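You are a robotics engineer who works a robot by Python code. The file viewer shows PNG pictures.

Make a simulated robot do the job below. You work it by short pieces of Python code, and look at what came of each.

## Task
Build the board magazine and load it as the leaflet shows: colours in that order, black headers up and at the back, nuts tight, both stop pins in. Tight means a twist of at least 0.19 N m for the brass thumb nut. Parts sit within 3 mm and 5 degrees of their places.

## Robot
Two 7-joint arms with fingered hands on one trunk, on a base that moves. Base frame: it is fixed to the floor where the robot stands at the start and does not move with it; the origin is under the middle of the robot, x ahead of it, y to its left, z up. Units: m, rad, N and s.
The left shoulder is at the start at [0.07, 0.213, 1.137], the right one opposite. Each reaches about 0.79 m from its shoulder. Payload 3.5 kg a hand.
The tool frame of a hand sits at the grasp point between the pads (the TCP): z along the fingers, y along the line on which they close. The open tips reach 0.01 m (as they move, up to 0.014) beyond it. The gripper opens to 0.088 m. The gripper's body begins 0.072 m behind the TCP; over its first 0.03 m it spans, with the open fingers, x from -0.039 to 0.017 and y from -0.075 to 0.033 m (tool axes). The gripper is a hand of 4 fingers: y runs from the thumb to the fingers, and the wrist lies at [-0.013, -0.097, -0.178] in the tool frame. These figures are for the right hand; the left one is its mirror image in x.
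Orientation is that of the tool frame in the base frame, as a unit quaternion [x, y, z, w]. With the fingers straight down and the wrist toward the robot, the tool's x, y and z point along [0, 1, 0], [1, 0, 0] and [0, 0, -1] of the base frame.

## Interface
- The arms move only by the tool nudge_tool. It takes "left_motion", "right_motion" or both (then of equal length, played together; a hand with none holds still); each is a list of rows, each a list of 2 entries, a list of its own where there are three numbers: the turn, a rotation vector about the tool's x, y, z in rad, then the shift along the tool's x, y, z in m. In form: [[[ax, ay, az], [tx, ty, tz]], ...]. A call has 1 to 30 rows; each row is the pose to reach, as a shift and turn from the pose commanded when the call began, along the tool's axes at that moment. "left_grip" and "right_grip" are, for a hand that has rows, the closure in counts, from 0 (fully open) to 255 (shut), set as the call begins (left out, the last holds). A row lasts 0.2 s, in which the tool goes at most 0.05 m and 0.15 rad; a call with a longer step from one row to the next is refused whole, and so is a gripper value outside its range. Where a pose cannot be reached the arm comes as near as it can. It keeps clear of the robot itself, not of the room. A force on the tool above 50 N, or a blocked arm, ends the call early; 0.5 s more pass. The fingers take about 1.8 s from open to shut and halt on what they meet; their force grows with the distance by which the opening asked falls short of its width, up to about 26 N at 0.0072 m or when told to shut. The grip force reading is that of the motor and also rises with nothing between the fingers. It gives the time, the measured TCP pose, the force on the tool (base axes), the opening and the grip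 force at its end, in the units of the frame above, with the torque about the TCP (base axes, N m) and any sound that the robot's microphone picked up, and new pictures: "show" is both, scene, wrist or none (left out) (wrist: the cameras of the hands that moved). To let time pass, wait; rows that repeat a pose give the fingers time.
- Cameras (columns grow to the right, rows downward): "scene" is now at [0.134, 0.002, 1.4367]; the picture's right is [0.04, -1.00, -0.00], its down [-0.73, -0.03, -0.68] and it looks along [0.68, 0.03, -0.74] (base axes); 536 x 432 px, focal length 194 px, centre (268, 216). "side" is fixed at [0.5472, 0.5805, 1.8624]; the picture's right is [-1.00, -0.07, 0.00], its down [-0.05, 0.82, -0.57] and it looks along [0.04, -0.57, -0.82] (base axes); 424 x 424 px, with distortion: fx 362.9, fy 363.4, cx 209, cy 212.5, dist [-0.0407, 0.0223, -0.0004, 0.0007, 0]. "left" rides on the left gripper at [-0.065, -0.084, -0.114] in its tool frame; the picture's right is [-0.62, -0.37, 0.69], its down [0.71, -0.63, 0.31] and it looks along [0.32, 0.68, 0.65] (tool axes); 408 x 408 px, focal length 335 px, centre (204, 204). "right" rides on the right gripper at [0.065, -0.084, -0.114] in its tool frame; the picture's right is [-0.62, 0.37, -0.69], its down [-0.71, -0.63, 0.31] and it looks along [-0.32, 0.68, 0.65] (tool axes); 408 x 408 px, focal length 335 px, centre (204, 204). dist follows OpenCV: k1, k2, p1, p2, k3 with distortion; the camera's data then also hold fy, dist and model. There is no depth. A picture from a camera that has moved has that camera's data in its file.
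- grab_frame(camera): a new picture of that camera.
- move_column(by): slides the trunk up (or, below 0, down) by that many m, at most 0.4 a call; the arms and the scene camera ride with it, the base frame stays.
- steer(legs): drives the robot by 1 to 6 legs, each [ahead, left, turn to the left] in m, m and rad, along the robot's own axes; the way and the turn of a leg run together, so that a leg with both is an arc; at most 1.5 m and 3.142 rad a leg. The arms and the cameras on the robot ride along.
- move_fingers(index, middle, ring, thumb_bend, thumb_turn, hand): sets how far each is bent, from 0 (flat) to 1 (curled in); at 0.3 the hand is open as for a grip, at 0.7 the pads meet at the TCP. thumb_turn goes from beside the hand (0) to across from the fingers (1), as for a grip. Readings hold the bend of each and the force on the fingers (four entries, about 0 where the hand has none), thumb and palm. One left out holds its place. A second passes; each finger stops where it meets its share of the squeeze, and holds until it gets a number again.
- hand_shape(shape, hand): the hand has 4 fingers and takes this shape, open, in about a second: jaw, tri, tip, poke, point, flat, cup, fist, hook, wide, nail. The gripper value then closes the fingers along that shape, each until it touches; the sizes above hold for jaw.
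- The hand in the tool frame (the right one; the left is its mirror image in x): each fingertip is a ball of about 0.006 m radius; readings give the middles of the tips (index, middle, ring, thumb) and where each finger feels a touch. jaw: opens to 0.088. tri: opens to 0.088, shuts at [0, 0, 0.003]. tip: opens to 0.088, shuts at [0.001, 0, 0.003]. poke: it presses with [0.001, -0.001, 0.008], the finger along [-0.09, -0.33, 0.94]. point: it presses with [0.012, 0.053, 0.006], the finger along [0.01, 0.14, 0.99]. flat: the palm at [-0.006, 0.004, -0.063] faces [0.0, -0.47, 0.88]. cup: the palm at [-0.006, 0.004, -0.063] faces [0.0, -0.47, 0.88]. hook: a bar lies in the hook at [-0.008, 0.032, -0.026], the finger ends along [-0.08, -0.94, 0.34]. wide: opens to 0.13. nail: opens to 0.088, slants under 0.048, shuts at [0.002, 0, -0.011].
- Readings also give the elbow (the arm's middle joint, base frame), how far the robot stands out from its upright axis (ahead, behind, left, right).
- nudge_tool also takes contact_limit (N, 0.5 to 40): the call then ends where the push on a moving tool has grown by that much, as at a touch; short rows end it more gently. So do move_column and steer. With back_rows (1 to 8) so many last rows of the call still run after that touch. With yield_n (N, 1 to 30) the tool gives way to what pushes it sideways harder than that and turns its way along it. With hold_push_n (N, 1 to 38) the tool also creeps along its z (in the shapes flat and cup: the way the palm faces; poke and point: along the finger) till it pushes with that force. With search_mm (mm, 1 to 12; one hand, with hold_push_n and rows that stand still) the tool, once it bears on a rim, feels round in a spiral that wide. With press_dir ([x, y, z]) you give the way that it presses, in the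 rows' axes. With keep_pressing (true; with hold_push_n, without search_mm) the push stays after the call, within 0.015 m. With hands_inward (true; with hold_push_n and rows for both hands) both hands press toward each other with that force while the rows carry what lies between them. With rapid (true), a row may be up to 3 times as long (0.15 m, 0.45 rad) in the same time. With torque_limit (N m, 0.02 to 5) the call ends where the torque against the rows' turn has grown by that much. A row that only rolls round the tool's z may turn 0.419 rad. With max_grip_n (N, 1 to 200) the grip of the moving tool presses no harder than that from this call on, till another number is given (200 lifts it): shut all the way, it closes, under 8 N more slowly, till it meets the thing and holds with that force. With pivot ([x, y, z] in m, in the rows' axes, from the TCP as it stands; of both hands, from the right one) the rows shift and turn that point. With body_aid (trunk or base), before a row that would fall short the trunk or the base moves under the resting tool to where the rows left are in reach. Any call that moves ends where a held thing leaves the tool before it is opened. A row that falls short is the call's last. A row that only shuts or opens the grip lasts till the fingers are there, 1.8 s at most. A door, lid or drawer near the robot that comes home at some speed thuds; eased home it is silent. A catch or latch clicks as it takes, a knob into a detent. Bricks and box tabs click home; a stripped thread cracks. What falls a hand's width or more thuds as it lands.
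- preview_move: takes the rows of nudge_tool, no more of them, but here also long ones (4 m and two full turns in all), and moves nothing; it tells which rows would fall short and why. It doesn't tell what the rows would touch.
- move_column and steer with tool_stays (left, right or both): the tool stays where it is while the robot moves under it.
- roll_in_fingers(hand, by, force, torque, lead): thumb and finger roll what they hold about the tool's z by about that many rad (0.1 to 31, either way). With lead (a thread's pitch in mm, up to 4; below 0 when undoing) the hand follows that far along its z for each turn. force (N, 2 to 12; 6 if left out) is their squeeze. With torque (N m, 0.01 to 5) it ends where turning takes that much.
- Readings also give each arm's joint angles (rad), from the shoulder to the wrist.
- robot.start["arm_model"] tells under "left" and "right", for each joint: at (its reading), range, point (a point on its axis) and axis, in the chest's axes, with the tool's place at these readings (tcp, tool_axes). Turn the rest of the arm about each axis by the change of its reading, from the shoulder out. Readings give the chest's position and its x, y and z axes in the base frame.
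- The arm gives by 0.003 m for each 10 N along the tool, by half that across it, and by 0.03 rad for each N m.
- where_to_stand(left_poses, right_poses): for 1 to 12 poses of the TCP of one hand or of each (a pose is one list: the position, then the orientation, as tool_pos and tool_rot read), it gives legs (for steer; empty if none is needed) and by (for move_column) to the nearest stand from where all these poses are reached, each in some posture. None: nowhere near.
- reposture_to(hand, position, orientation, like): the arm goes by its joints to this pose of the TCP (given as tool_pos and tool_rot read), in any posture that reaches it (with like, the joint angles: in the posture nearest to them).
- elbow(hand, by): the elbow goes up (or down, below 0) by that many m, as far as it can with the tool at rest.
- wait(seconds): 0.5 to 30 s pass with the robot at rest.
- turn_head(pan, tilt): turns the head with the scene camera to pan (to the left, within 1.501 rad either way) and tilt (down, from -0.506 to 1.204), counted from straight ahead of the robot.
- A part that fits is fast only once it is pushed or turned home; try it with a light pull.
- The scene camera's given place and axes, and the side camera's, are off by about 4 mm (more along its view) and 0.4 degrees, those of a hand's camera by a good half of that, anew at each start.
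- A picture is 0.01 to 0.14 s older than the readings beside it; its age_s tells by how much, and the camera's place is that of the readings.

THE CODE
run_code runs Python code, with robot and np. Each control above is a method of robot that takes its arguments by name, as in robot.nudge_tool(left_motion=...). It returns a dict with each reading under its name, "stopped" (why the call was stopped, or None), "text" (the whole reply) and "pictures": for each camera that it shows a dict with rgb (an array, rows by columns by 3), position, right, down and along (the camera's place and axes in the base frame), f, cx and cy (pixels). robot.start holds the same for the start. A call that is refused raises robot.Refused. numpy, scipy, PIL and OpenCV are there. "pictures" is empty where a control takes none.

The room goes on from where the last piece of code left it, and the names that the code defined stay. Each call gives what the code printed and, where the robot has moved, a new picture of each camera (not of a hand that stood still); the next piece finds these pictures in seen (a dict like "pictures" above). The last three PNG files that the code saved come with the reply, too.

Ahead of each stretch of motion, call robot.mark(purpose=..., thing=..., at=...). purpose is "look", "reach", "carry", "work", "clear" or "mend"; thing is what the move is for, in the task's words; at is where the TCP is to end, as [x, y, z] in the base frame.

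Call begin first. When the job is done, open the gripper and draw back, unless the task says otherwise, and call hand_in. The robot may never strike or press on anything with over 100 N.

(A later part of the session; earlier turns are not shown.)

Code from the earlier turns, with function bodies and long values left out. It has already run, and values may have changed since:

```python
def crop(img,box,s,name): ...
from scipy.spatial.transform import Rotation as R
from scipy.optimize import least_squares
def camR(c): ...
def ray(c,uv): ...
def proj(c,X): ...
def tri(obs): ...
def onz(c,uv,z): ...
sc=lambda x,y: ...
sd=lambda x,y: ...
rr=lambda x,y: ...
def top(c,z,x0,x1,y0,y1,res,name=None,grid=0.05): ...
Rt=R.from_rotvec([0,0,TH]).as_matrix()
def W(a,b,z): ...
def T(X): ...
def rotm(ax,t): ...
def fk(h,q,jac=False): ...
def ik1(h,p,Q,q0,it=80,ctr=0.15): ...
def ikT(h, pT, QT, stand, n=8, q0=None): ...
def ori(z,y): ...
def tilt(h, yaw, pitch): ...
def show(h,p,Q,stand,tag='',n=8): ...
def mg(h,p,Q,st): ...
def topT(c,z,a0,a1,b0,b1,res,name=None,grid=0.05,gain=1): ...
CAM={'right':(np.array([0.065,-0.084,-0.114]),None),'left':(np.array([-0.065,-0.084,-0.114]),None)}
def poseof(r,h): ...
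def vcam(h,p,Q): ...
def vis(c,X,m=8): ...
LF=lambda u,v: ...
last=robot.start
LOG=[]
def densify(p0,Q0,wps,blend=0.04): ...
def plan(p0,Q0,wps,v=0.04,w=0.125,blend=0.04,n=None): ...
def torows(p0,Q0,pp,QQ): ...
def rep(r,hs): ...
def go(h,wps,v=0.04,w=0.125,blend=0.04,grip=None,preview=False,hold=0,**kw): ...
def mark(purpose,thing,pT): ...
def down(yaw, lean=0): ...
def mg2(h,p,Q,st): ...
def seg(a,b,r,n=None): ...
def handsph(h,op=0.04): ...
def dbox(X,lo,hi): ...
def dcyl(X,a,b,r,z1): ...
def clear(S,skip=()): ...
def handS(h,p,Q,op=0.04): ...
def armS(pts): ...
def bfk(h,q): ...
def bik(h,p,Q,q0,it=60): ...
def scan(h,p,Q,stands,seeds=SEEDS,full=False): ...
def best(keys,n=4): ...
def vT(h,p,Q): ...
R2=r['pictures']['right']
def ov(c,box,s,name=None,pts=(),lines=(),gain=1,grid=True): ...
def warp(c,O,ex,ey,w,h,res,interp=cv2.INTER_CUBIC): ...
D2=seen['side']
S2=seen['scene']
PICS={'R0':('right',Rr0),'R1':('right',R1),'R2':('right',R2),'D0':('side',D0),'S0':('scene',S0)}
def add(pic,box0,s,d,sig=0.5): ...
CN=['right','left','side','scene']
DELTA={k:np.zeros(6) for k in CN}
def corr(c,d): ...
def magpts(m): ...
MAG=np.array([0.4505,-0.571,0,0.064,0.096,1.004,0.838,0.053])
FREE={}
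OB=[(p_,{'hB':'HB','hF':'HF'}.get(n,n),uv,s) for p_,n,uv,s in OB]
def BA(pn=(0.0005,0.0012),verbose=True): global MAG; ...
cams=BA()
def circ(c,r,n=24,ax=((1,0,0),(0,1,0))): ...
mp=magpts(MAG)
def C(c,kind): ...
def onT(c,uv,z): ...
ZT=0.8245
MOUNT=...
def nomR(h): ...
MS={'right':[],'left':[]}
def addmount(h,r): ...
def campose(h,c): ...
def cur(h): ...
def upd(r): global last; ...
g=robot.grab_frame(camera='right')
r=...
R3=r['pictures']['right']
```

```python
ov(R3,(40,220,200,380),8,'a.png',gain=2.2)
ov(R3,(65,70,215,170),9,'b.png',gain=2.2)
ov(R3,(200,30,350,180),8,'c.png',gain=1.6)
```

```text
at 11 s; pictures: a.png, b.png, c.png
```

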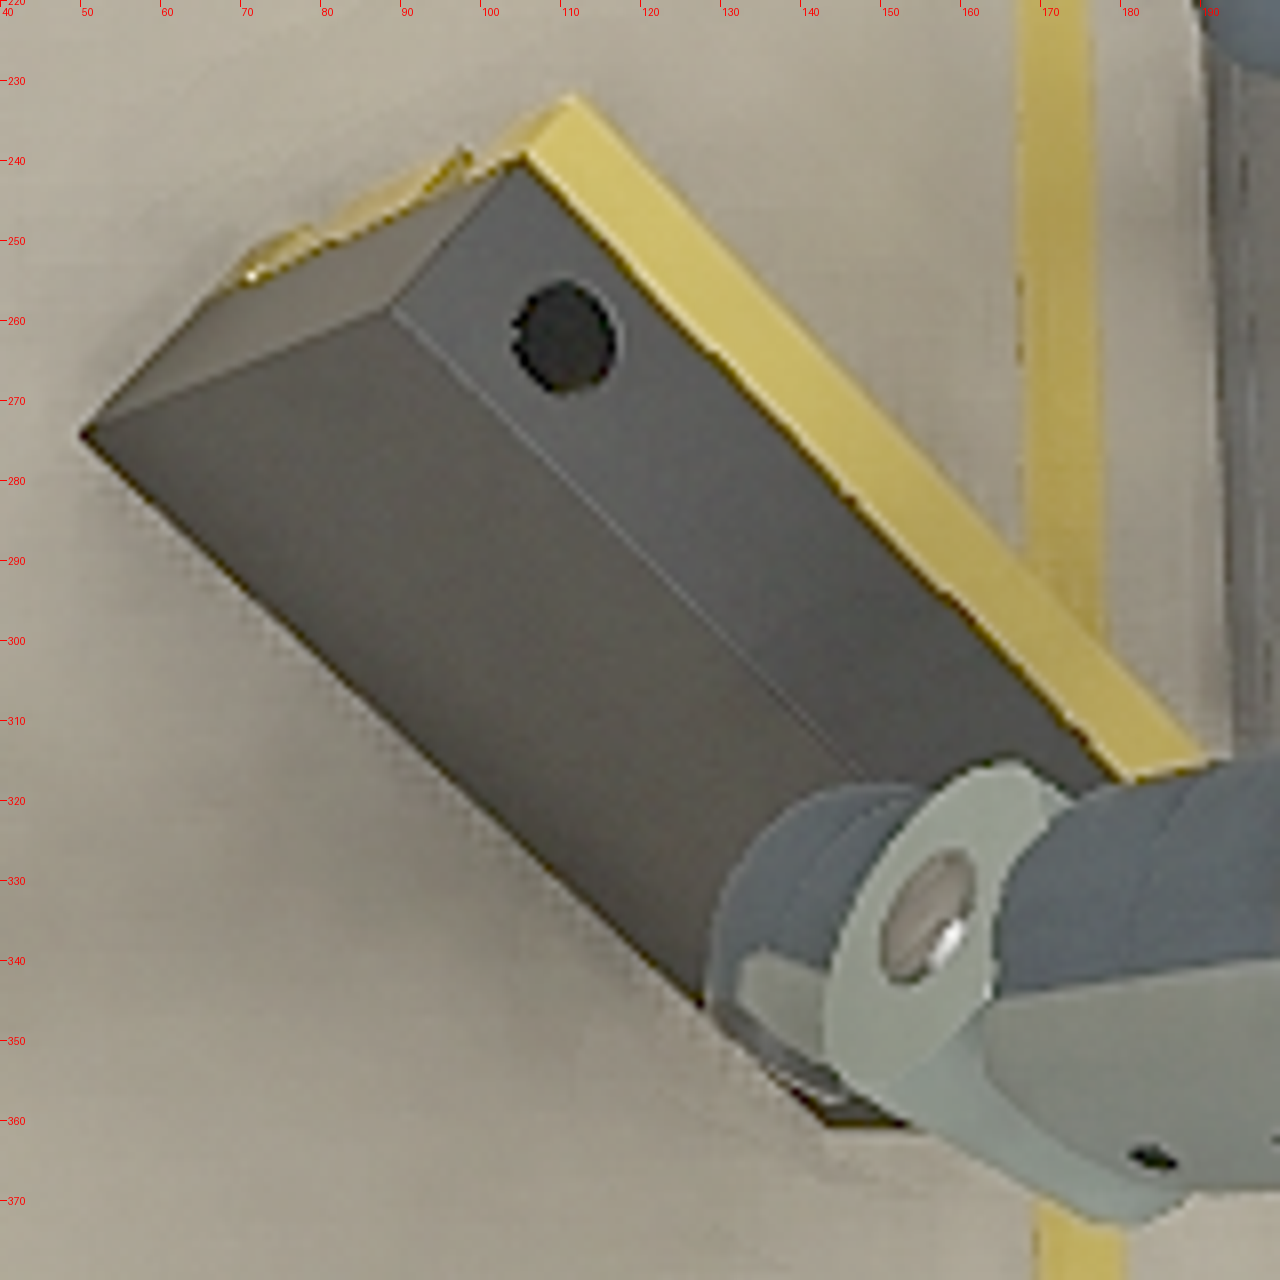

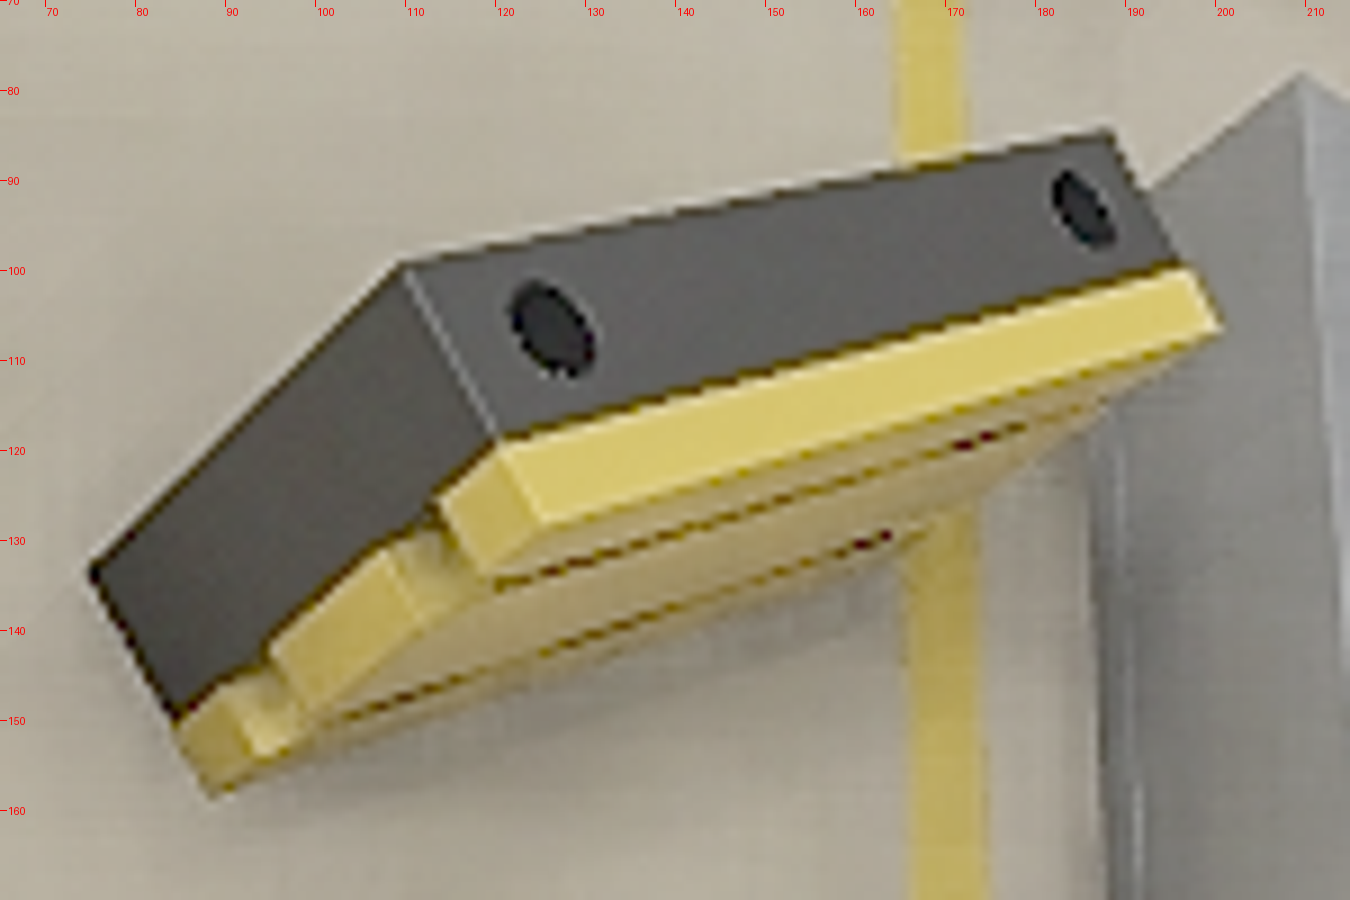

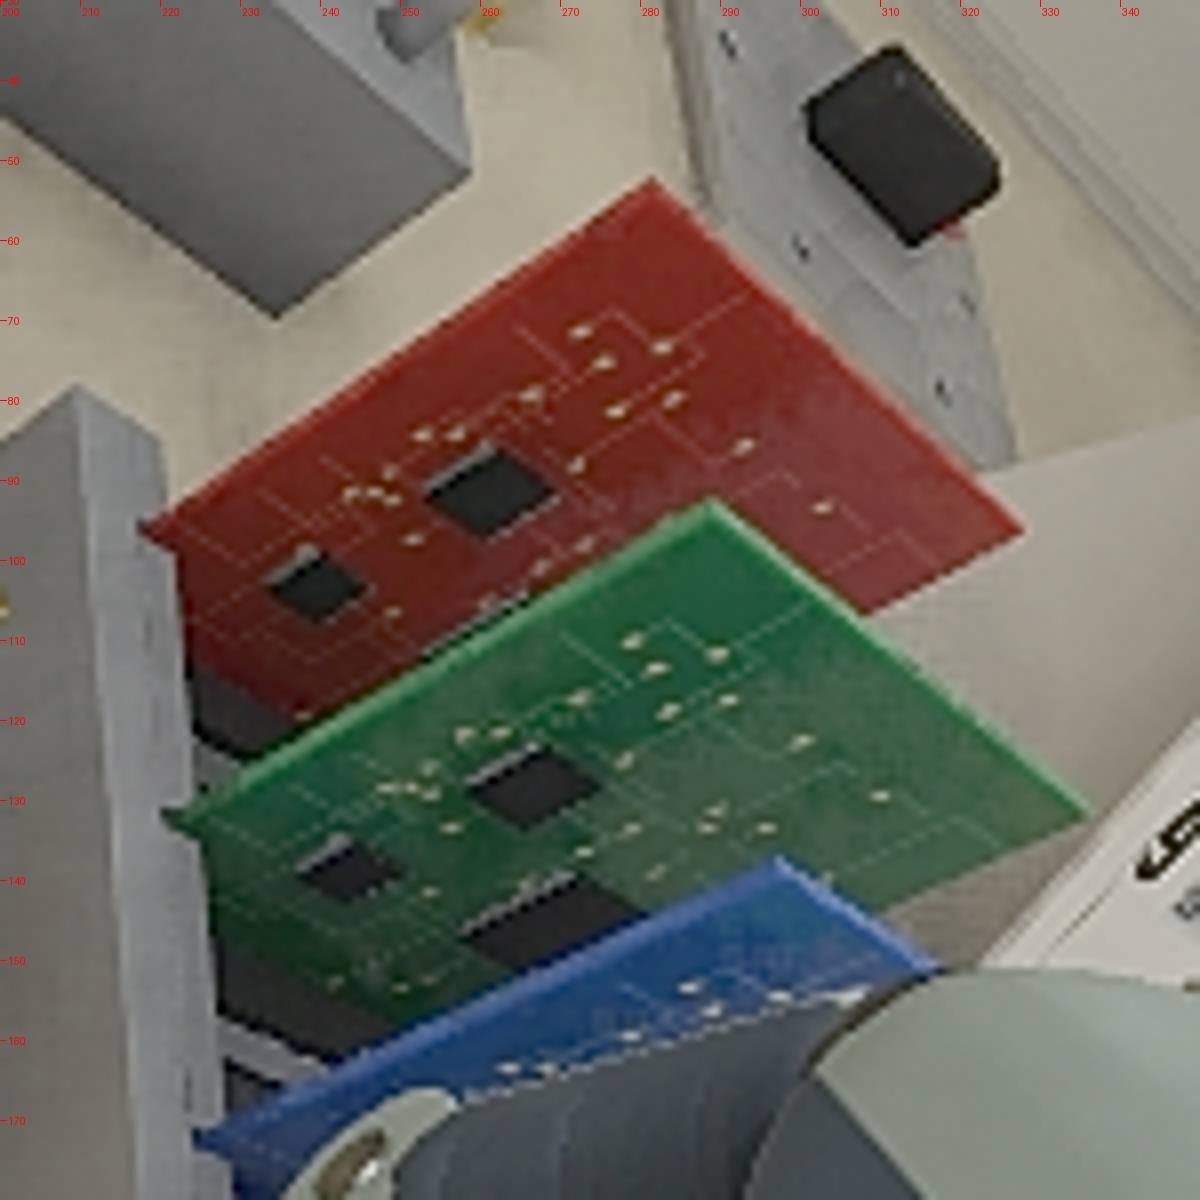

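```python
def px(box,s,d): return {k:np.array([box[0]+x/s,box[1]+y/s]) for k,(x,y) in d.items()}
def gpts(D):
    L,t1,t2,t3,H=D;o={}
    for s,n in ((1,'p'),(-1,'m')):
        o['h'+n]=(s*0.032,0,0)
        for nm,y in (('o',-t1),('j',t2),('y',t2+t3)):
            o[nm+'t'+n]=(s*L/2,y,0);o[nm+'b'+n]=(s*L/2,y,-H)
    return {k:np.array(v) for k,v in o.items()}
def Rz(t): return R.from_rotvec([0,0,t]).as_matrix()
# guide frame: x along, y toward yellow, z up
o1=px((40,220),8,dict(hp=(565,337),otp=(390,310),jtp=(524,152),ytp=(574,92),obp=(79,433),obm=(826,1127)))
o1={k[:-1]+{'p':'m','m':'p'}[k[-1]]:v for k,v in o1.items()}
o2=px((65,70),9,dict(hp=(553,329),hm=(1083,209),otp=(402,261),otm=(1110,128),jtp=(500,442),jtm=(1185,266),ytp=(541,524),ytm=(1222,328),obp=(86,570),jbp=(175,724),ybp=(213,799)))
c3=C(R3,'right')
def f(x):
    g=gpts(x[:5]);res=[]
    for o,(a,b,yw) in ((o1,x[6:9]),(o2,x[9:12])):
        for k,uv in o.items(): res.append(proj(c3,W(*(np.array([a,b,x[5]])+Rz(yw)@g[k])))-uv)
    return np.r_[np.concatenate(res),(x[5]-x[4]-ZT)/0.002*0.4]
s=least_squares(f,[0.082,0.007,0.007,0.006,0.048,0.872,0.41,-0.277,np.radians(-125.4),0.548,-0.281,np.radians(127)],x_scale=0.001)
print(s.x,np.degrees(s.x[[8,11]]),np.round(s.fun,1)); print(np.sqrt(np.diag(np.linalg.inv(s.jac.T@s.jac)))*400)
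GD=s.x[:5]
# slot heights on G2's end face
a,b,yw=s.x[9:12];O=np.array([a,b,s.x[5]]);Rg=Rz(yw)
def onplane(c,uv,O,n):
    o,d=ray(c,uv);o,d=T(o),T(d);return o+d*((O-o)@n)/(d@n)
for uv in px((65,70),9,dict(a=(437,502),b=(480,578),c=(385,548),d=(425,625),e=(268,647),f=(305,718),g=(225,692))).values():
    print(Rg.T@(onplane(c3,uv,O+Rg@[GD[0]/2,0,0],Rg[:,0])-O))
for uv in px((65,70),9,dict(a=(700,533),b=(960,446),c=(560,657),d=(870,542))).values():
    print('slot',Rg.T@(onplane(c3,uv,O+Rg@[0,GD[2]+GD[3],0],Rg[:,1])-O))
print('hole dia',np.linalg.norm(onT(c3,(40+565/8,220+280/8),s.x[5])-onT(c3,(40+565/8,220+394/8),s.x[5])))
```

```text
[ 0.0833  0.0067  0.0069  0.0061  0.0477  0.8692  0.4085 -0.2778 -2.2297  0.5467 -0.2842  2.2104] [-127.7503  126.6478] [-0.3 -0.2 -0.2 -0.6 -0.1  0.3  0.5  0.1 -0.2  0.2  0.5  0.2 -0.1 -0.1  0.1  0.2 -0.2 -0.1  0.1 -0.1  0.1  0.  -0.   0.1  0.5 -0.2 -0.6  0.1 -0.1
  0.1 -0.1  0.3  0.1 -0.3 -0.6]
[0.4267 0.183  0.1977 0.1863 0.3265 0.8056 0.2039 0.5541 3.3544 0.8094 0.6038 2.301 ]
[ 0.0417  0.0071 -0.0085]
[ 0.0417  0.013  -0.0084]
[ 0.0417  0.0071 -0.0157]
[ 0.0417  0.0131 -0.0159]
[ 0.0417  0.007  -0.0327]
[ 0.0417  0.0128 -0.033 ]
[ 0.0417  0.0074 -0.04  ]
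slot [ 0.0135  0.0129 -0.0147]
slot [-0.0174  0.0129 -0.0126]
slot [ 0.0093  0.0129 -0.0403]
slot [-0.028   0.0129 -0.0361]
hole dia 0.007284800065695452
at 11 s; pictures: none, as the robot has not moved
```

```python
GD=np.array([0.084,0.007,0.007,0.006,0.048]);ZT=0.822
Qg=down(-37.75); pg=np.array([0.4085,-0.2778,0.852])+0.003*Qg[:,1]+0.011*Qg[:,0]
r=go('right',[(pg,Qg)],v=0.02,grip=135,show='wrist')
def grip(h,g,n=1,**kw):
    r=upd(robot.nudge_tool(**{h+'_motion':[[[0,0,0],[0,0,0]]]*n,h+'_grip':int(g)},**kw)); rep(r,[h]); print('    tips',r[h+'_fingertips']); return r
r=grip('right',255,show='wrist')
R4=r['pictures']['right']; print(cur('right'))
ov(R4,(60,150,300,408),5,'a.png',gain=2)
```

```text
right t12.3 T [ 0.4183 -0.2719  0.8539] F [0.1 0.3 0.4] M [ 0.01 -0.   -0.03] w 0.0419 gf 0.1 ff [0.0, 0.1, 0.0, 0.1, 0.0, 0.0] q [ 2.28 -0.19  0.4   2.07  0.6   0.3   0.71] stopped: None
    right joints allow a turn about the tool's z of: [1.92, -4.189]
    err mm [-0.  -0.5  1.4] deg [ 0.17 -0.13  0.  ]
right t14.0 T [ 0.4182 -0.2718  0.8537] F [ 0.3  0.1 -0.5] M [0.   0.   0.02] w 0.0159 gf 25.6 ff [8.8, 3.2, 1.3, 0.0, 13.4, 0.0] q [ 2.28 -0.19  0.4   2.07  0.6   0.3   0.71] stopped: None
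    left_mean force: [0.14, -0.18, 0.06] | right_mean force: [0.25, -0.3, 0.22] | right_touch: [[0.0048, 0.0098, 0.0033], [-0.0099, 0.0106, 0.0038], [-0.0231, 0.009, 0.0006], [-0.0006, -0.0096, 0.0027]] | right joints allow a turn about the tool's z of: [1.92, -4.189]
    tips [[0.0047, 0.014, 0.0026], [-0.0084, 0.0139, 0.0036], [-0.0228, 0.0131, 0.0004], [0.0017, -0.0137, 0.0015]]
(array([ 0.4176, -0.2714,  0.8532]), array([[ 0.6119,  0.791 ,  0.0014],
       [ 0.791 , -0.6119,  0.0034],
       [ 0.0036, -0.001 , -1.    ]]))
at 14 s; pictures: scene, right, side, a.png
```

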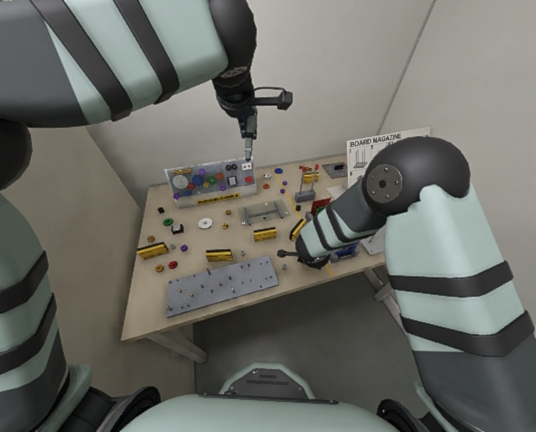

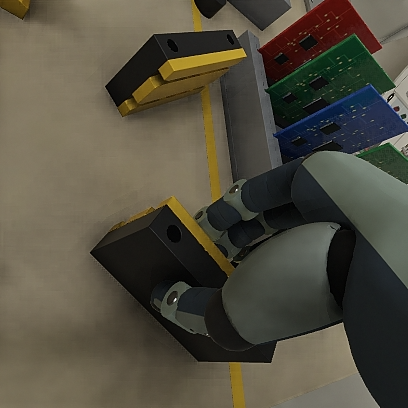

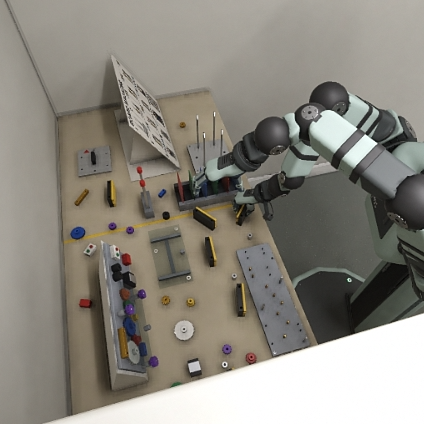

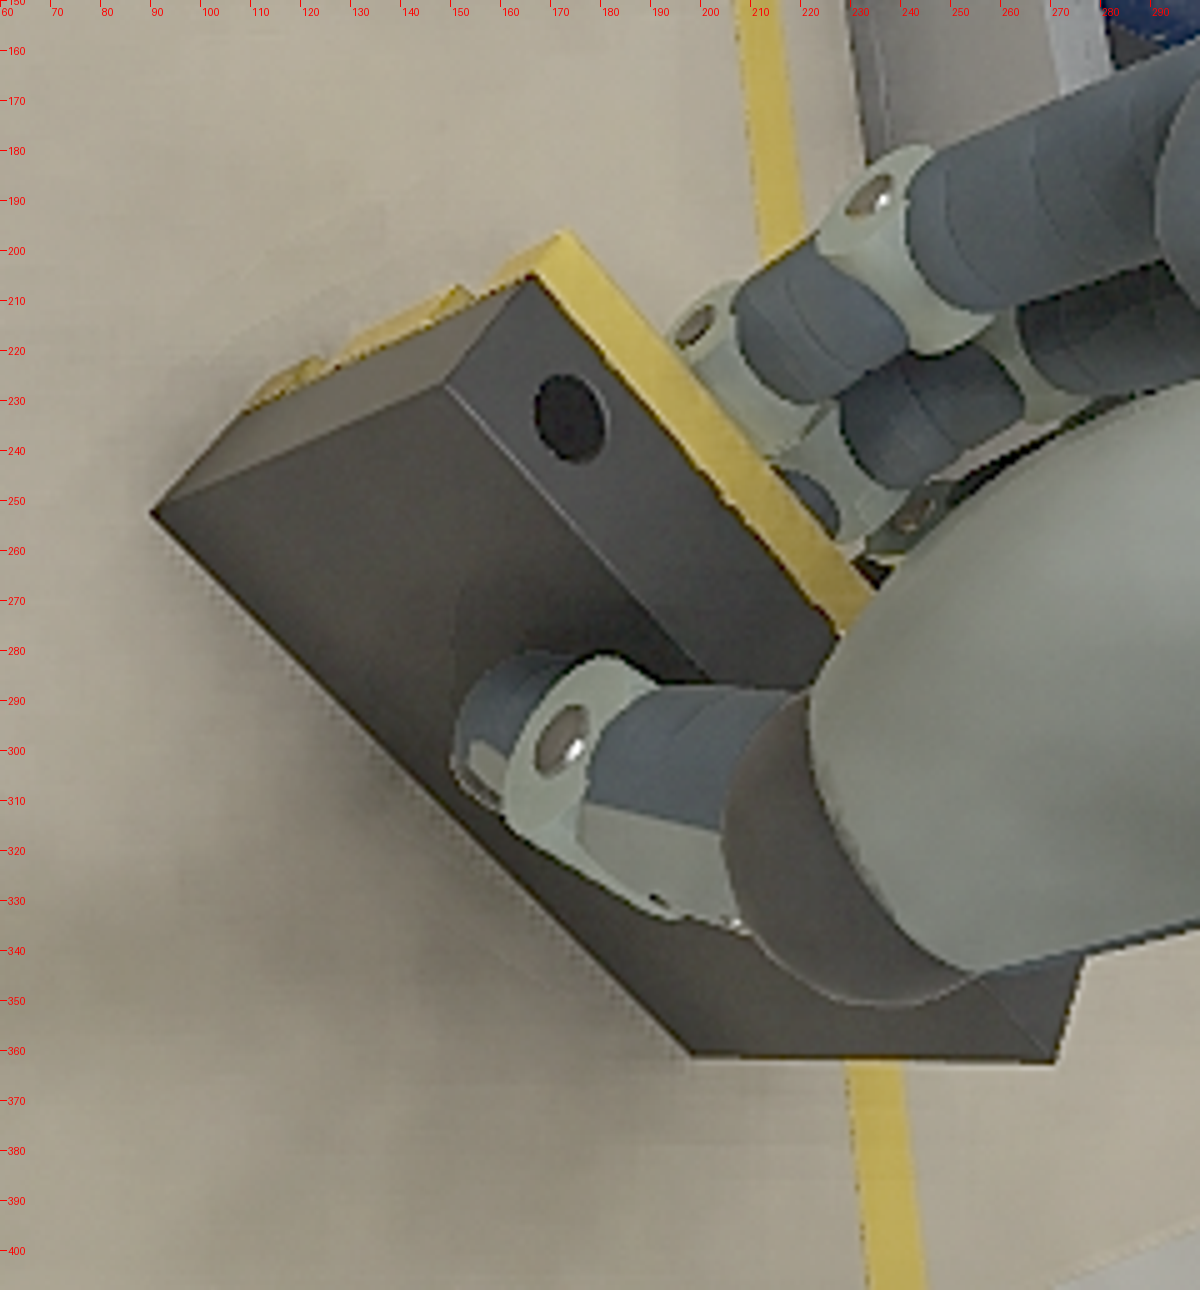

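```python
def fitpose(c,model,obs,O0,R0_,prior=None):
    ks=list(obs)
    def f(x):
        X=(np.array(O0)+x[:3])+np.array([model[k] for k in ks])@(R.from_rotvec(x[3:]).as_matrix()@R0_).T
        r_=(proj(c,X@Rt.T)-np.array([obs[k] for k in ks])).ravel()
        return r_ if prior is None else np.r_[r_,x/np.array(prior)*0.4]
    s=least_squares(f,np.zeros(6),x_scale=0.001); sd_=np.sqrt(np.diag(np.linalg.pinv(s.jac.T@s.jac)))*0.4
    print('   res',np.round(s.fun,1),'sd',np.round(sd_*1000,1))
    return np.array(O0)+s.x[:3],R.from_rotvec(s.x[3:]).as_matrix()@R0_
GM=gpts(GD)
o4=px((60,150),5,dict(hm=(570,419),otm=(444,384),jtm=(534,272),ytm=(567,229),obm=(149,513),obp=(693,1055),otp=(1054,1064)))
O,Rg=fitpose(C(R4,'right'),GM,o4,(0.4085,-0.2778,0.869),Rz(np.radians(-127.75)))
p,Q=cur('right'); print(O,np.degrees(R.from_matrix(Rg).as_euler('xyz')),'in hand',Q.T@(O-p))
mark('carry','guide block',(0.463,-0.529,0.9))
r=go('right',[((0.418,-0.275,0.97),None),((0.445,-0.43,1.065),down(-80)),((0.463,-0.529,1.05),down(-90))],show='wrist')
R5=r['pictures']['right']
ov(R5,(40,150,300,408),5,'a.png',gain=2)
```

```text
res [ 0.1 -0.1 -0.2  0.1 -0.1  0.1  0.3 -0.   0.  -0.  -0.1  0.1  0.  -0.1] sd [0.1 0.2 0.3 3.3 3.6 3. ]
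[ 0.4066 -0.2771  0.8686] [   0.7821    0.0957 -130.431 ] in hand [-0.0112 -0.0052 -0.0155]
right t17.1 T [ 0.4624 -0.5298  1.05  ] F [-0.9 -0.  -0.5] M [-0.01 -0.02 -0.03] w 0.0124 gf 26.5 ff [15.0, 6.3, 3.7, 0.0, 24.9, 0.0] q [ 2.33  0.    0.02  1.2   0.85 -0.68  0.55] stopped: None
    right_touch: [[0.0067, 0.01, 0.0034], [-0.0088, 0.0088, 0.003], [-0.0225, 0.008, 0.0], [0.0007, -0.0099, 0.0023]] | right joints allow a turn about the tool's z of: [0.698, -2.443]
    err mm [-1.2 -1.3 -0.5] deg [-0.14 -0.18  0.11]
at 17 s; pictures: scene, right, side, a.png
```

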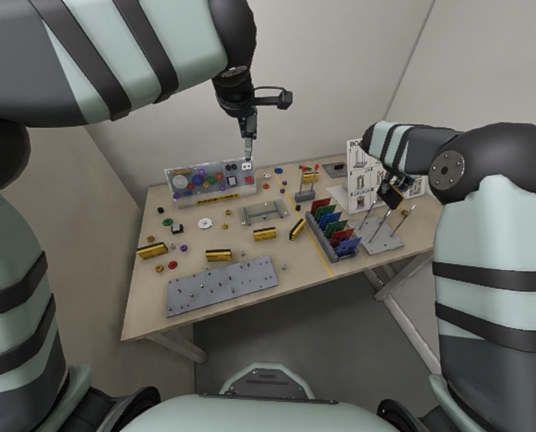

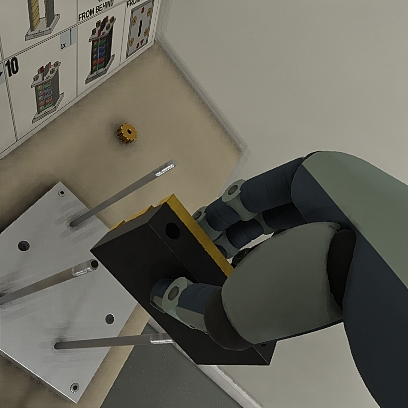

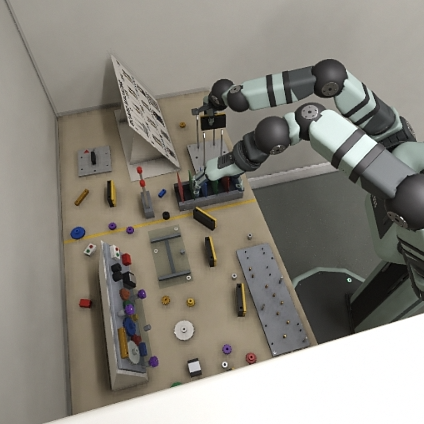

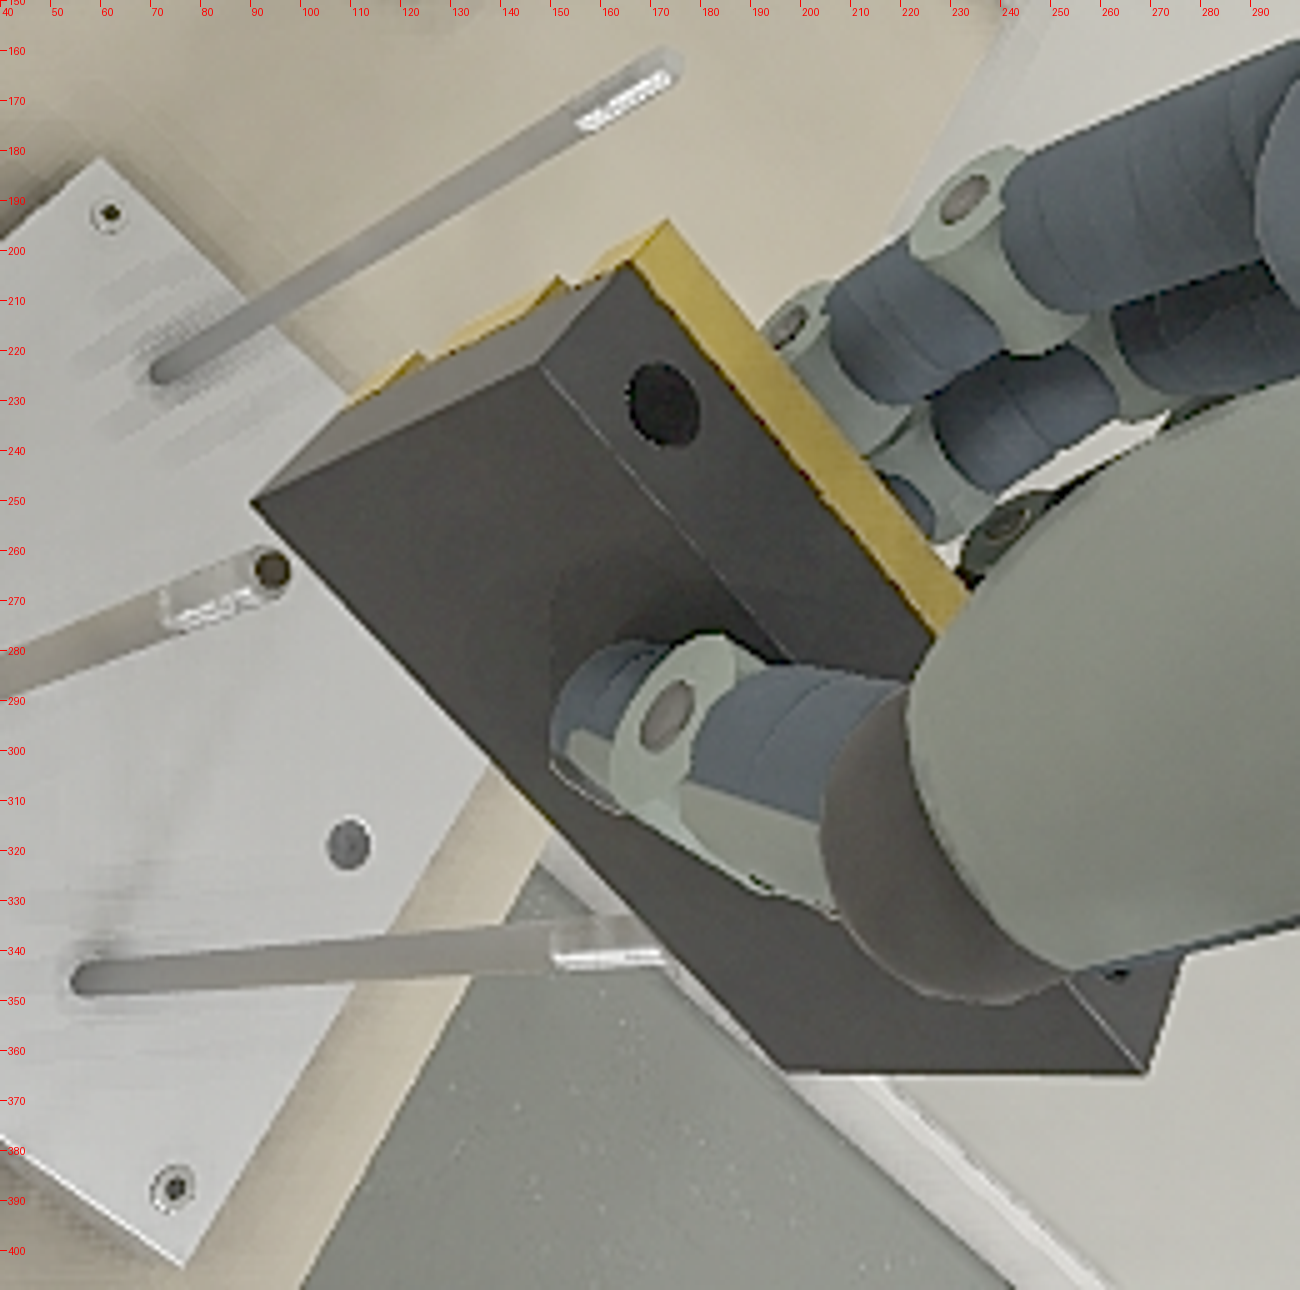

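```python
PICS['R5']=('right',R5)
add('R5',(40,150),5,dict(tBL=(272,570),HF=(349,844),sFL=(176,1188),sBR=(111,213)),0.3)
add('R5',(40,150),5,dict(tBR=(670,62),fBR=(165,370),fFL=(88,980)),0.6)
cams=BA((0.0002,0.0005))
o5=px((40,150),5,dict(hm=(664,404),otm=(540,365),jtm=(629,257),ytm=(668,217),obm=(249,501),obp=(787,1073),otp=(1146,1075)))
O,Rg=fitpose(cams['R5'],GM,o5,(0.452,-0.526,1.065),Rz(np.pi))
p,Q=cur('right'); print(O,np.degrees(R.from_matrix(Rg).as_euler('xyz')),'in hand',Q.T@(O-p))
mp=magpts(MAG)
for k,u in (('tBL',-0.032),('tFL',0.032)): print(k,mp[k],'bottom hole',O+Rg@[u,0,-0.048])
```

```text
cost 21.148713948538358 n 98
right [ 0.4 -1.1  0.5 -0.3 -0.4 -1.5] +- [1.1 0.8 0.7 1.9 1.5 1.9]
left [ 0.4  0.2 -0.1 -0.8  1.1  0.3] +- [1.3 1.3 1.4 2.5 2.6 2.9]
side [-0.3  1.2 -5.4 -1.7 -2.2  1.9] +- [2.7 2.7 5.  2.3 2.1 3.2]
scene [ 1.3  1.7 -2.9  0.3  0.5  0. ] +- [2.3 2.3 3.  2.9 2.8 3. ]
MAG [ 0.4523 -0.5738  0.0039  0.064   0.0962  1.0025  0.8368  0.0555] +- [ 0.5  0.5  3.3  0.4  0.5  1.4  2.  10. ]
R0 [-0.  -0.   0.   0.1 -0.1 -0. ] []
R1 [-0.  0. -0. -0. -0. -0.] []
R2 [-0.   0.1 -0.1 -0.3 -0.1  0.1] [('tFR', [1.6, -0.8]), ('tFL', [-1.6, 0.2])]
D0 [-0.  0. -0. -0. -0.  0.] []
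S0 [ 0.  0. -0.  0.  0.  0.] []
L0 [ 0.  0. -0. -0.  0.  0.] []
R5 [ 0.1 -0.1  0.1  0.2  0.2 -0.1] []
   res [ 0.2 -0.1 -0.6 -0.4  0.4  0.3 -0.1  0.2  0.1  0.3 -0.4 -0.3  0.3  0.1] sd [0.1 0.2 0.3 4.1 2.9 3.1]
[ 0.4517 -0.5253  1.0649] [  0.7061  -0.7789 175.2221] in hand [-0.01   -0.005  -0.0155]
tBL [ 0.4841 -0.5256  1.0025] bottom hole [ 0.4829 -0.5285  1.0165]
tFL [ 0.4201 -0.5258  1.0025] bottom hole [ 0.4191 -0.5231  1.0174]
at 17 s; pictures: none, as the robot has not moved
```

```python
def inhand(h,O,Rg):
    p,Q=cur(h); return Q.T@(O-p),Q.T@Rg
def tcpfor(IH,O,Rg):
    Q=Rg@IH[1].T; return np.array(O)-Q@IH[0],Q
def objnow(h,IH):
    p,Q=cur(h); return p+Q@IH[0],Q@IH[1]
IH=inhand('right',O,Rg)
MY=0.003
RL=np.array([0.4521,-0.5257]);RR=np.array([0.4524,-0.6219]);ZTIP=1.0025;ZB=0.8368
r=go('right',[tcpfor(IH,np.r_[RL,ZTIP+0.048+0.003],Rz(np.pi+MY))],v=0.01,w=0.04,show='wrist')
O,Rg=objnow('right',IH); print(O,np.degrees(R.from_matrix(Rg).as_euler('xyz')),O+Rg@[-0.032,0,-0.048],O+Rg@[0.032,0,-0.048])
def glines(O,Rg):
    g={k:O+Rg@v for k,v in GM.items()}
    return [[g[k] for k in s.split()] for s in ('otp otm jtm jtp otp obp obm otm','jtm ytm ytp jtp')]+[O+circ((u,0,0),0.0036)@Rg.T for u in (-0.032,0.032)]
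R6=r['pictures']['right']
ov(C(R6,'right'),(40,150,300,408),5,'a.png',gain=2,lines=glines(O,Rg)+[circ(mp[k],0.003) for k in mp if k[0] in 'tf'])
```

```text
right t18.3 T [ 0.4639 -0.5303  1.0393] F [-0.4 -0.2 -0.9] M [-0.02  0.01  0.02] w 0.0124 gf 26.0 ff [14.7, 6.7, 4.2, 0.0, 25.7, 0.0] q [ 2.36  0.05  0.05  1.28  0.8  -0.59  0.53] stopped: None
    right_touch: [[0.0065, 0.0106, 0.0038], [-0.0095, 0.0097, 0.0037], [-0.0235, 0.0079, -0.0003], [-0.0004, -0.0099, 0.0012]] | right joints allow a turn about the tool's z of: [0.873, -2.269]
    err mm [ 0.7 -0.6  0.4] deg [ 0.02  0.26 -0.14]
[ 0.4528 -0.5263  1.0539] [  -0.0249   -0.2578 -179.968 ] [ 0.4846 -0.5263  1.0058] [ 0.4206 -0.5263  1.0061]
at 18 s; pictures: scene, right, side, a.png
```

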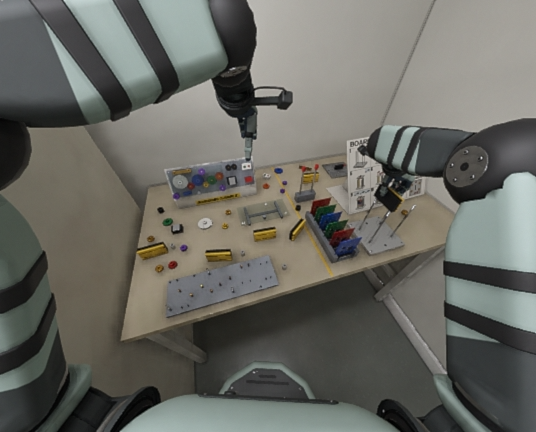

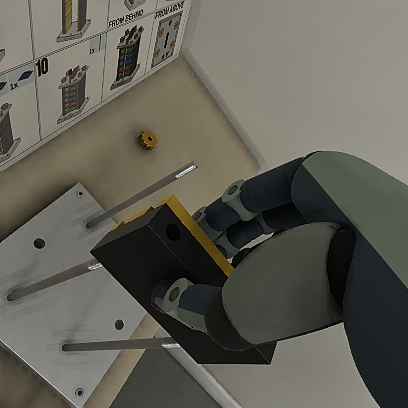

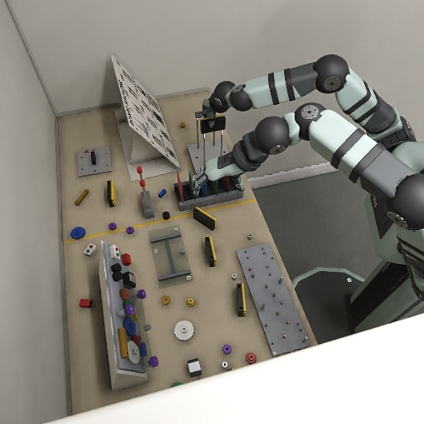

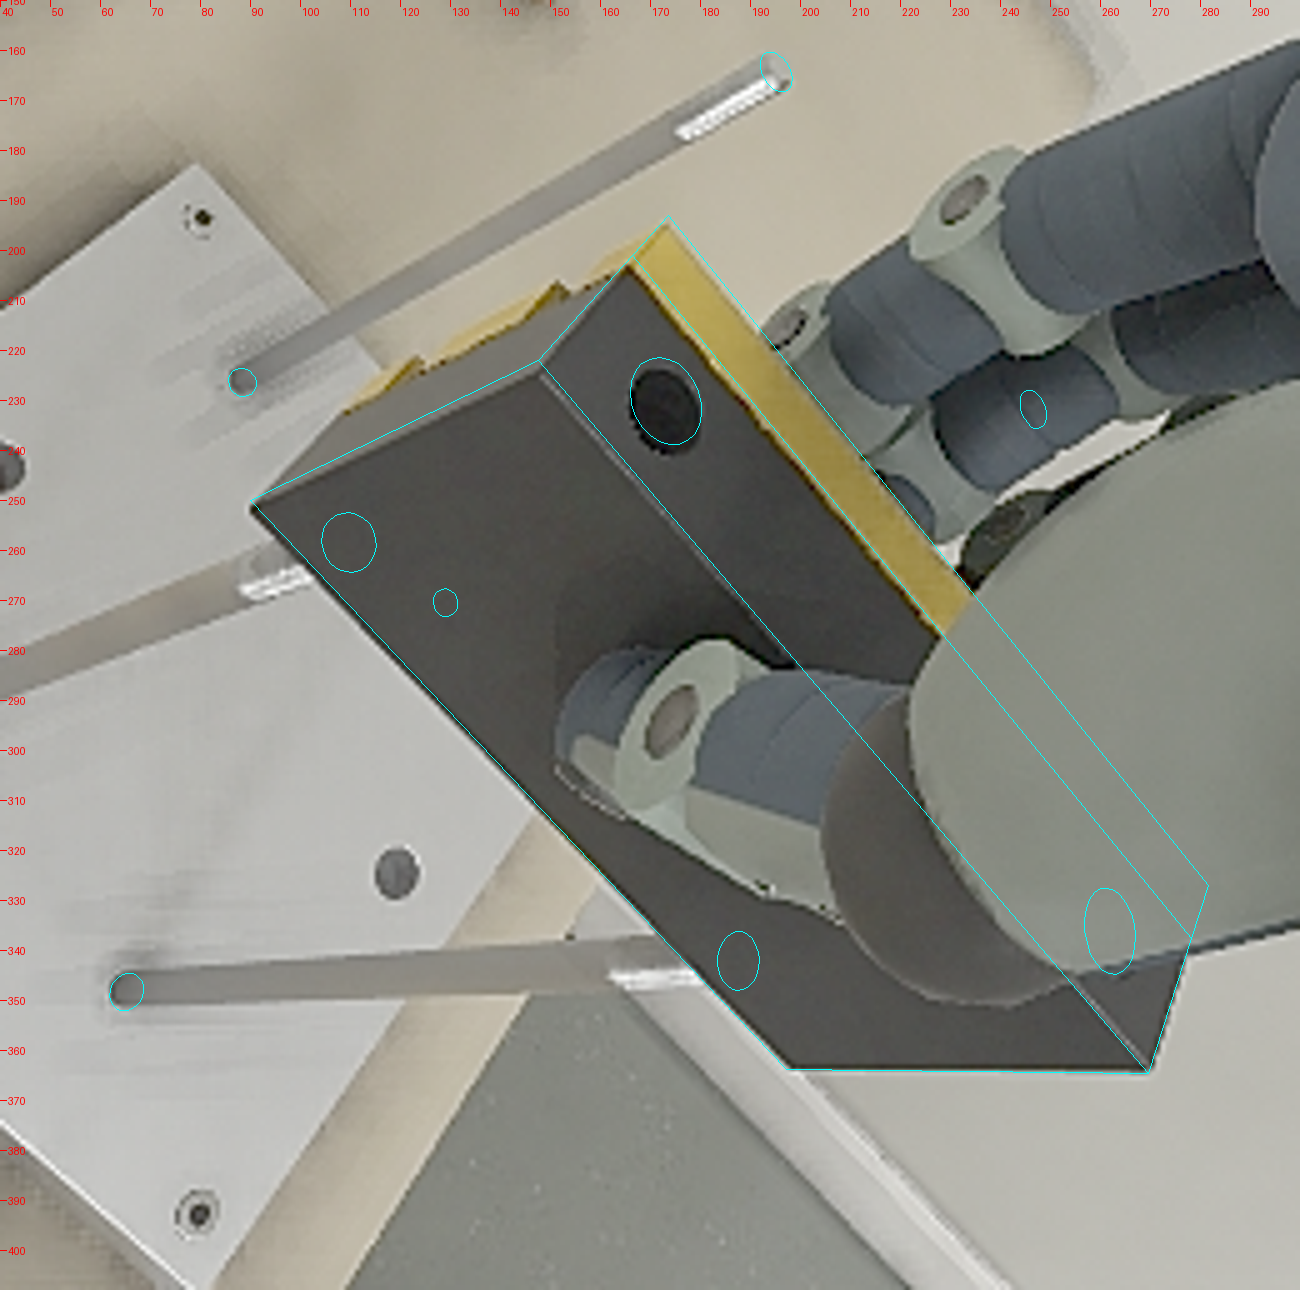

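```python
o6=px((40,150),5,dict(hm=(664,410),otm=(538,373),jtm=(628,264),ytm=(665,222),obm=(248,510),obp=(790,1069),otp=(1149,1074)))
O,Rg=fitpose(C(R6,'right'),GM,o6,O,Rg); print(O,np.degrees(R.from_matrix(Rg).as_euler('xyz')),O+Rg@[-0.032,0,-0.048],O+Rg@[0.032,0,-0.048])
IH=inhand('right',O,Rg)
r=go('right',[tcpfor(IH,np.r_[RL,ZTIP+0.048+0.001],Rz(np.pi+MY)),tcpfor(IH,np.r_[RL,ZTIP+0.048-0.015],Rz(np.pi+MY))],v=0.004,w=0.02,blend=0.001,contact_limit=4,show='wrist')
O,Rg=objnow('right',IH); print(O,np.degrees(R.from_matrix(Rg).as_euler('xyz')))
ov(C(r['pictures']['right'],'right'),(40,150,300,408),4,'a.png',gain=2,lines=glines(O,Rg)+[circ(mp[k],0.003) for k in mp if k[0] in 'tf'])
```

```text
res [ 0.1  0.  -0.4 -0.2  0.2  0.2  0.   0.3  0.  -0.2 -0.2  0.   0.3 -0.1] sd [0.1 0.2 0.3 4.  2.8 3. ]
[ 0.4524 -0.5261  1.0537] [   0.0211   -0.216  -179.2452] [ 0.4843 -0.5257  1.0056] [ 0.4203 -0.5265  1.0058]
right t20.2 T [ 0.4631 -0.5296  1.0214] F [ 0.7 -0.7 -0.8] M [ 0.03 -0.02  0.  ] w 0.0123 gf 26.1 ff [15.4, 6.8, 4.0, 0.0, 25.3, 0.0] q [ 2.34  0.06  0.06  1.3   0.79 -0.54  0.57] stopped: None
    right_touch: [[0.0057, 0.0097, 0.0031], [-0.0087, 0.0094, 0.0031], [-0.0233, 0.0086, 0.0006], [0.0003, -0.0102, 0.0024]] | right joints allow a turn about the tool's z of: [0.873, -2.443]
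    err mm [-0.2  0.5  0.6] deg [-0.01 -0.28 -0.06]
[ 0.4518 -0.5252  1.0361] [   0.0125    0.2842 -179.8926]
at 20 s; pictures: scene, right, side, a.png
```

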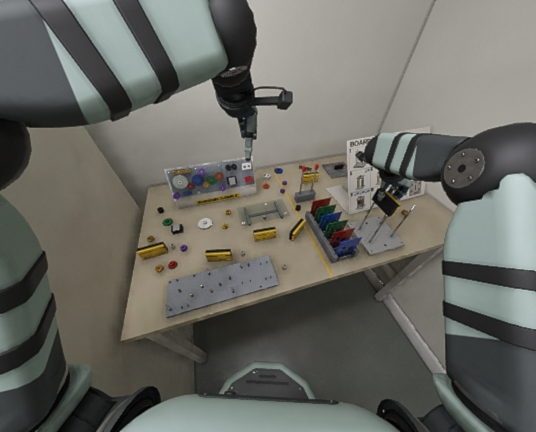

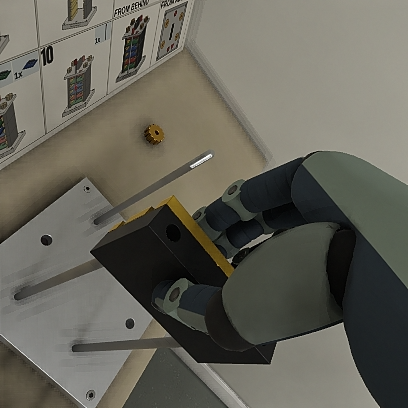

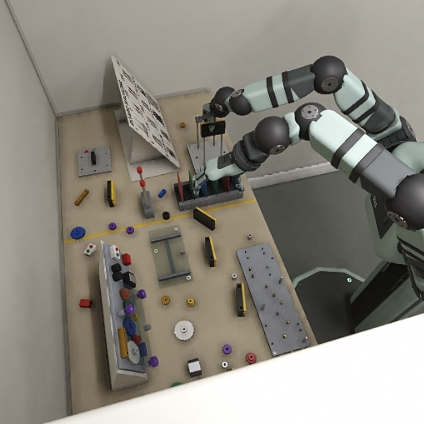

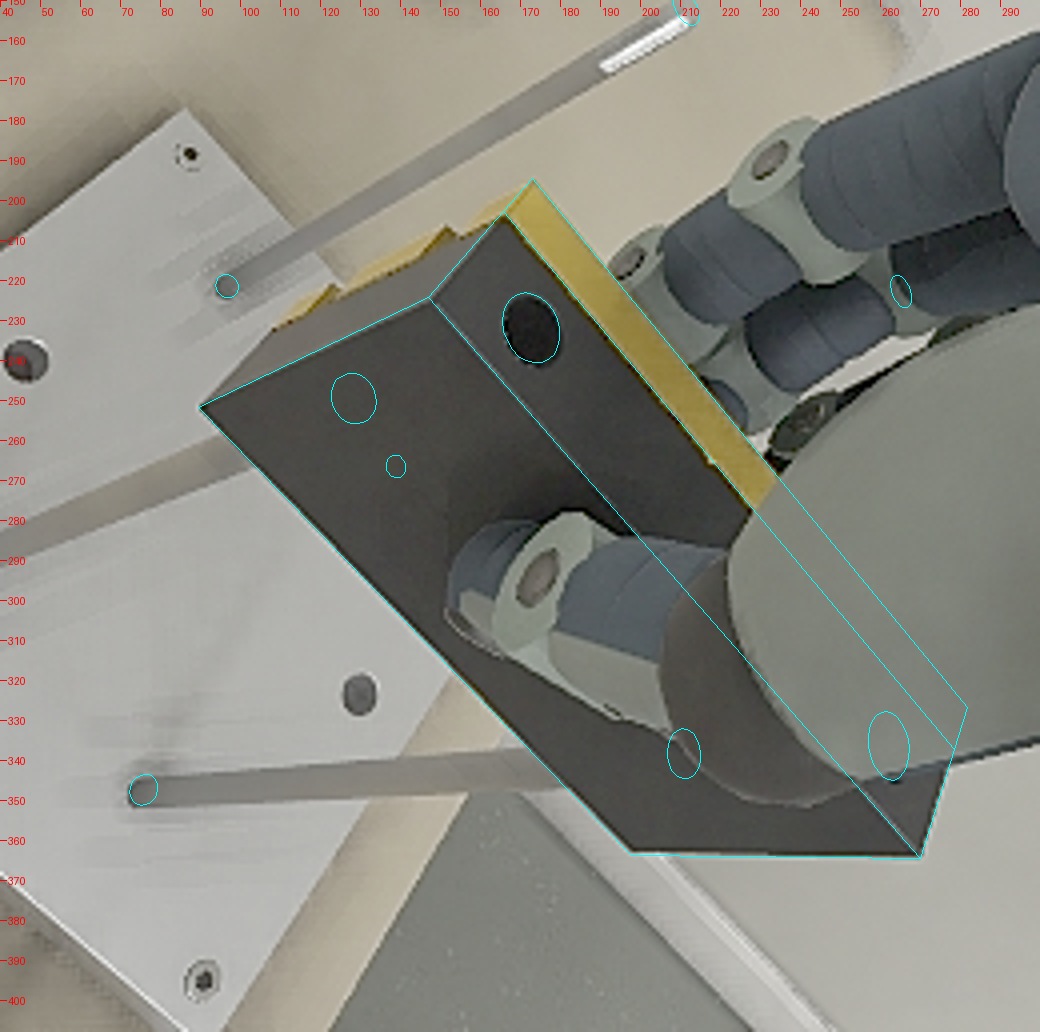

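```python
print('green top-left',T(tri([(C(R3,'right'),(289,92.1)),(C(R4,'right'),(355.5,34.5))])[0]),'green top-right',T(tri([(C(R3,'right'),(336.4,131.9)),(C(R4,'right'),(395.5,85))])[0]))
r=go('right',[tcpfor(IH,np.r_[RL,ZB+0.048-0.001],Rz(np.pi+MY))],v=0.01,w=0.02,contact_limit=4,show='wrist')
O,Rg=objnow('right',IH); print(O,np.degrees(R.from_matrix(Rg).as_euler('xyz')))
ov(C(r['pictures']['right'],'right'),(40,100,408,408),3.5,'a.png',gain=2,lines=glines(O,Rg)+[circ(mp[k],0.003) for k in mp if k[0] in 'tf'])
```

```text
green top-left [ 0.5584 -0.363   0.9273] green top-right [ 0.558  -0.4415  0.927 ]
right t27.2 T [ 0.464  -0.5299  0.8694] F [-0.7 -2.1  0.6] M [-0.02 -0.    0.  ] w 0.0123 gf 25.9 ff [16.2, 7.2, 3.0, 0.0, 25.3, 0.0] q [ 2.02  0.1   0.1   1.29  0.72 -0.29  0.74] stopped: stopped in row 17 (right hand): the force on the tool changed by as much as was asked; the commanded pose now lies on the row's line, as far along as the tool got
    right_touch: [[0.006, 0.0108, 0.0029], [-0.0088, 0.0086, 0.0023], [-0.0229, 0.0086, -0.0002], [0.001, -0.0102, 0.0014]] | right joints allow a turn about the tool's z of: [0.873, -2.443] | stopped in row 17 (right hand): the force on the tool changed by as much as was asked; the commanded pose now lies on the row's line, as far along as the tool got
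    err mm [0.3 0.  0.7] deg [-0.01 -0.2  -0.06]
[ 0.4524 -0.5257  0.8845] [   0.0105    0.2035 -179.8884]
at 27 s; pictures: scene, right, side, a.png
```

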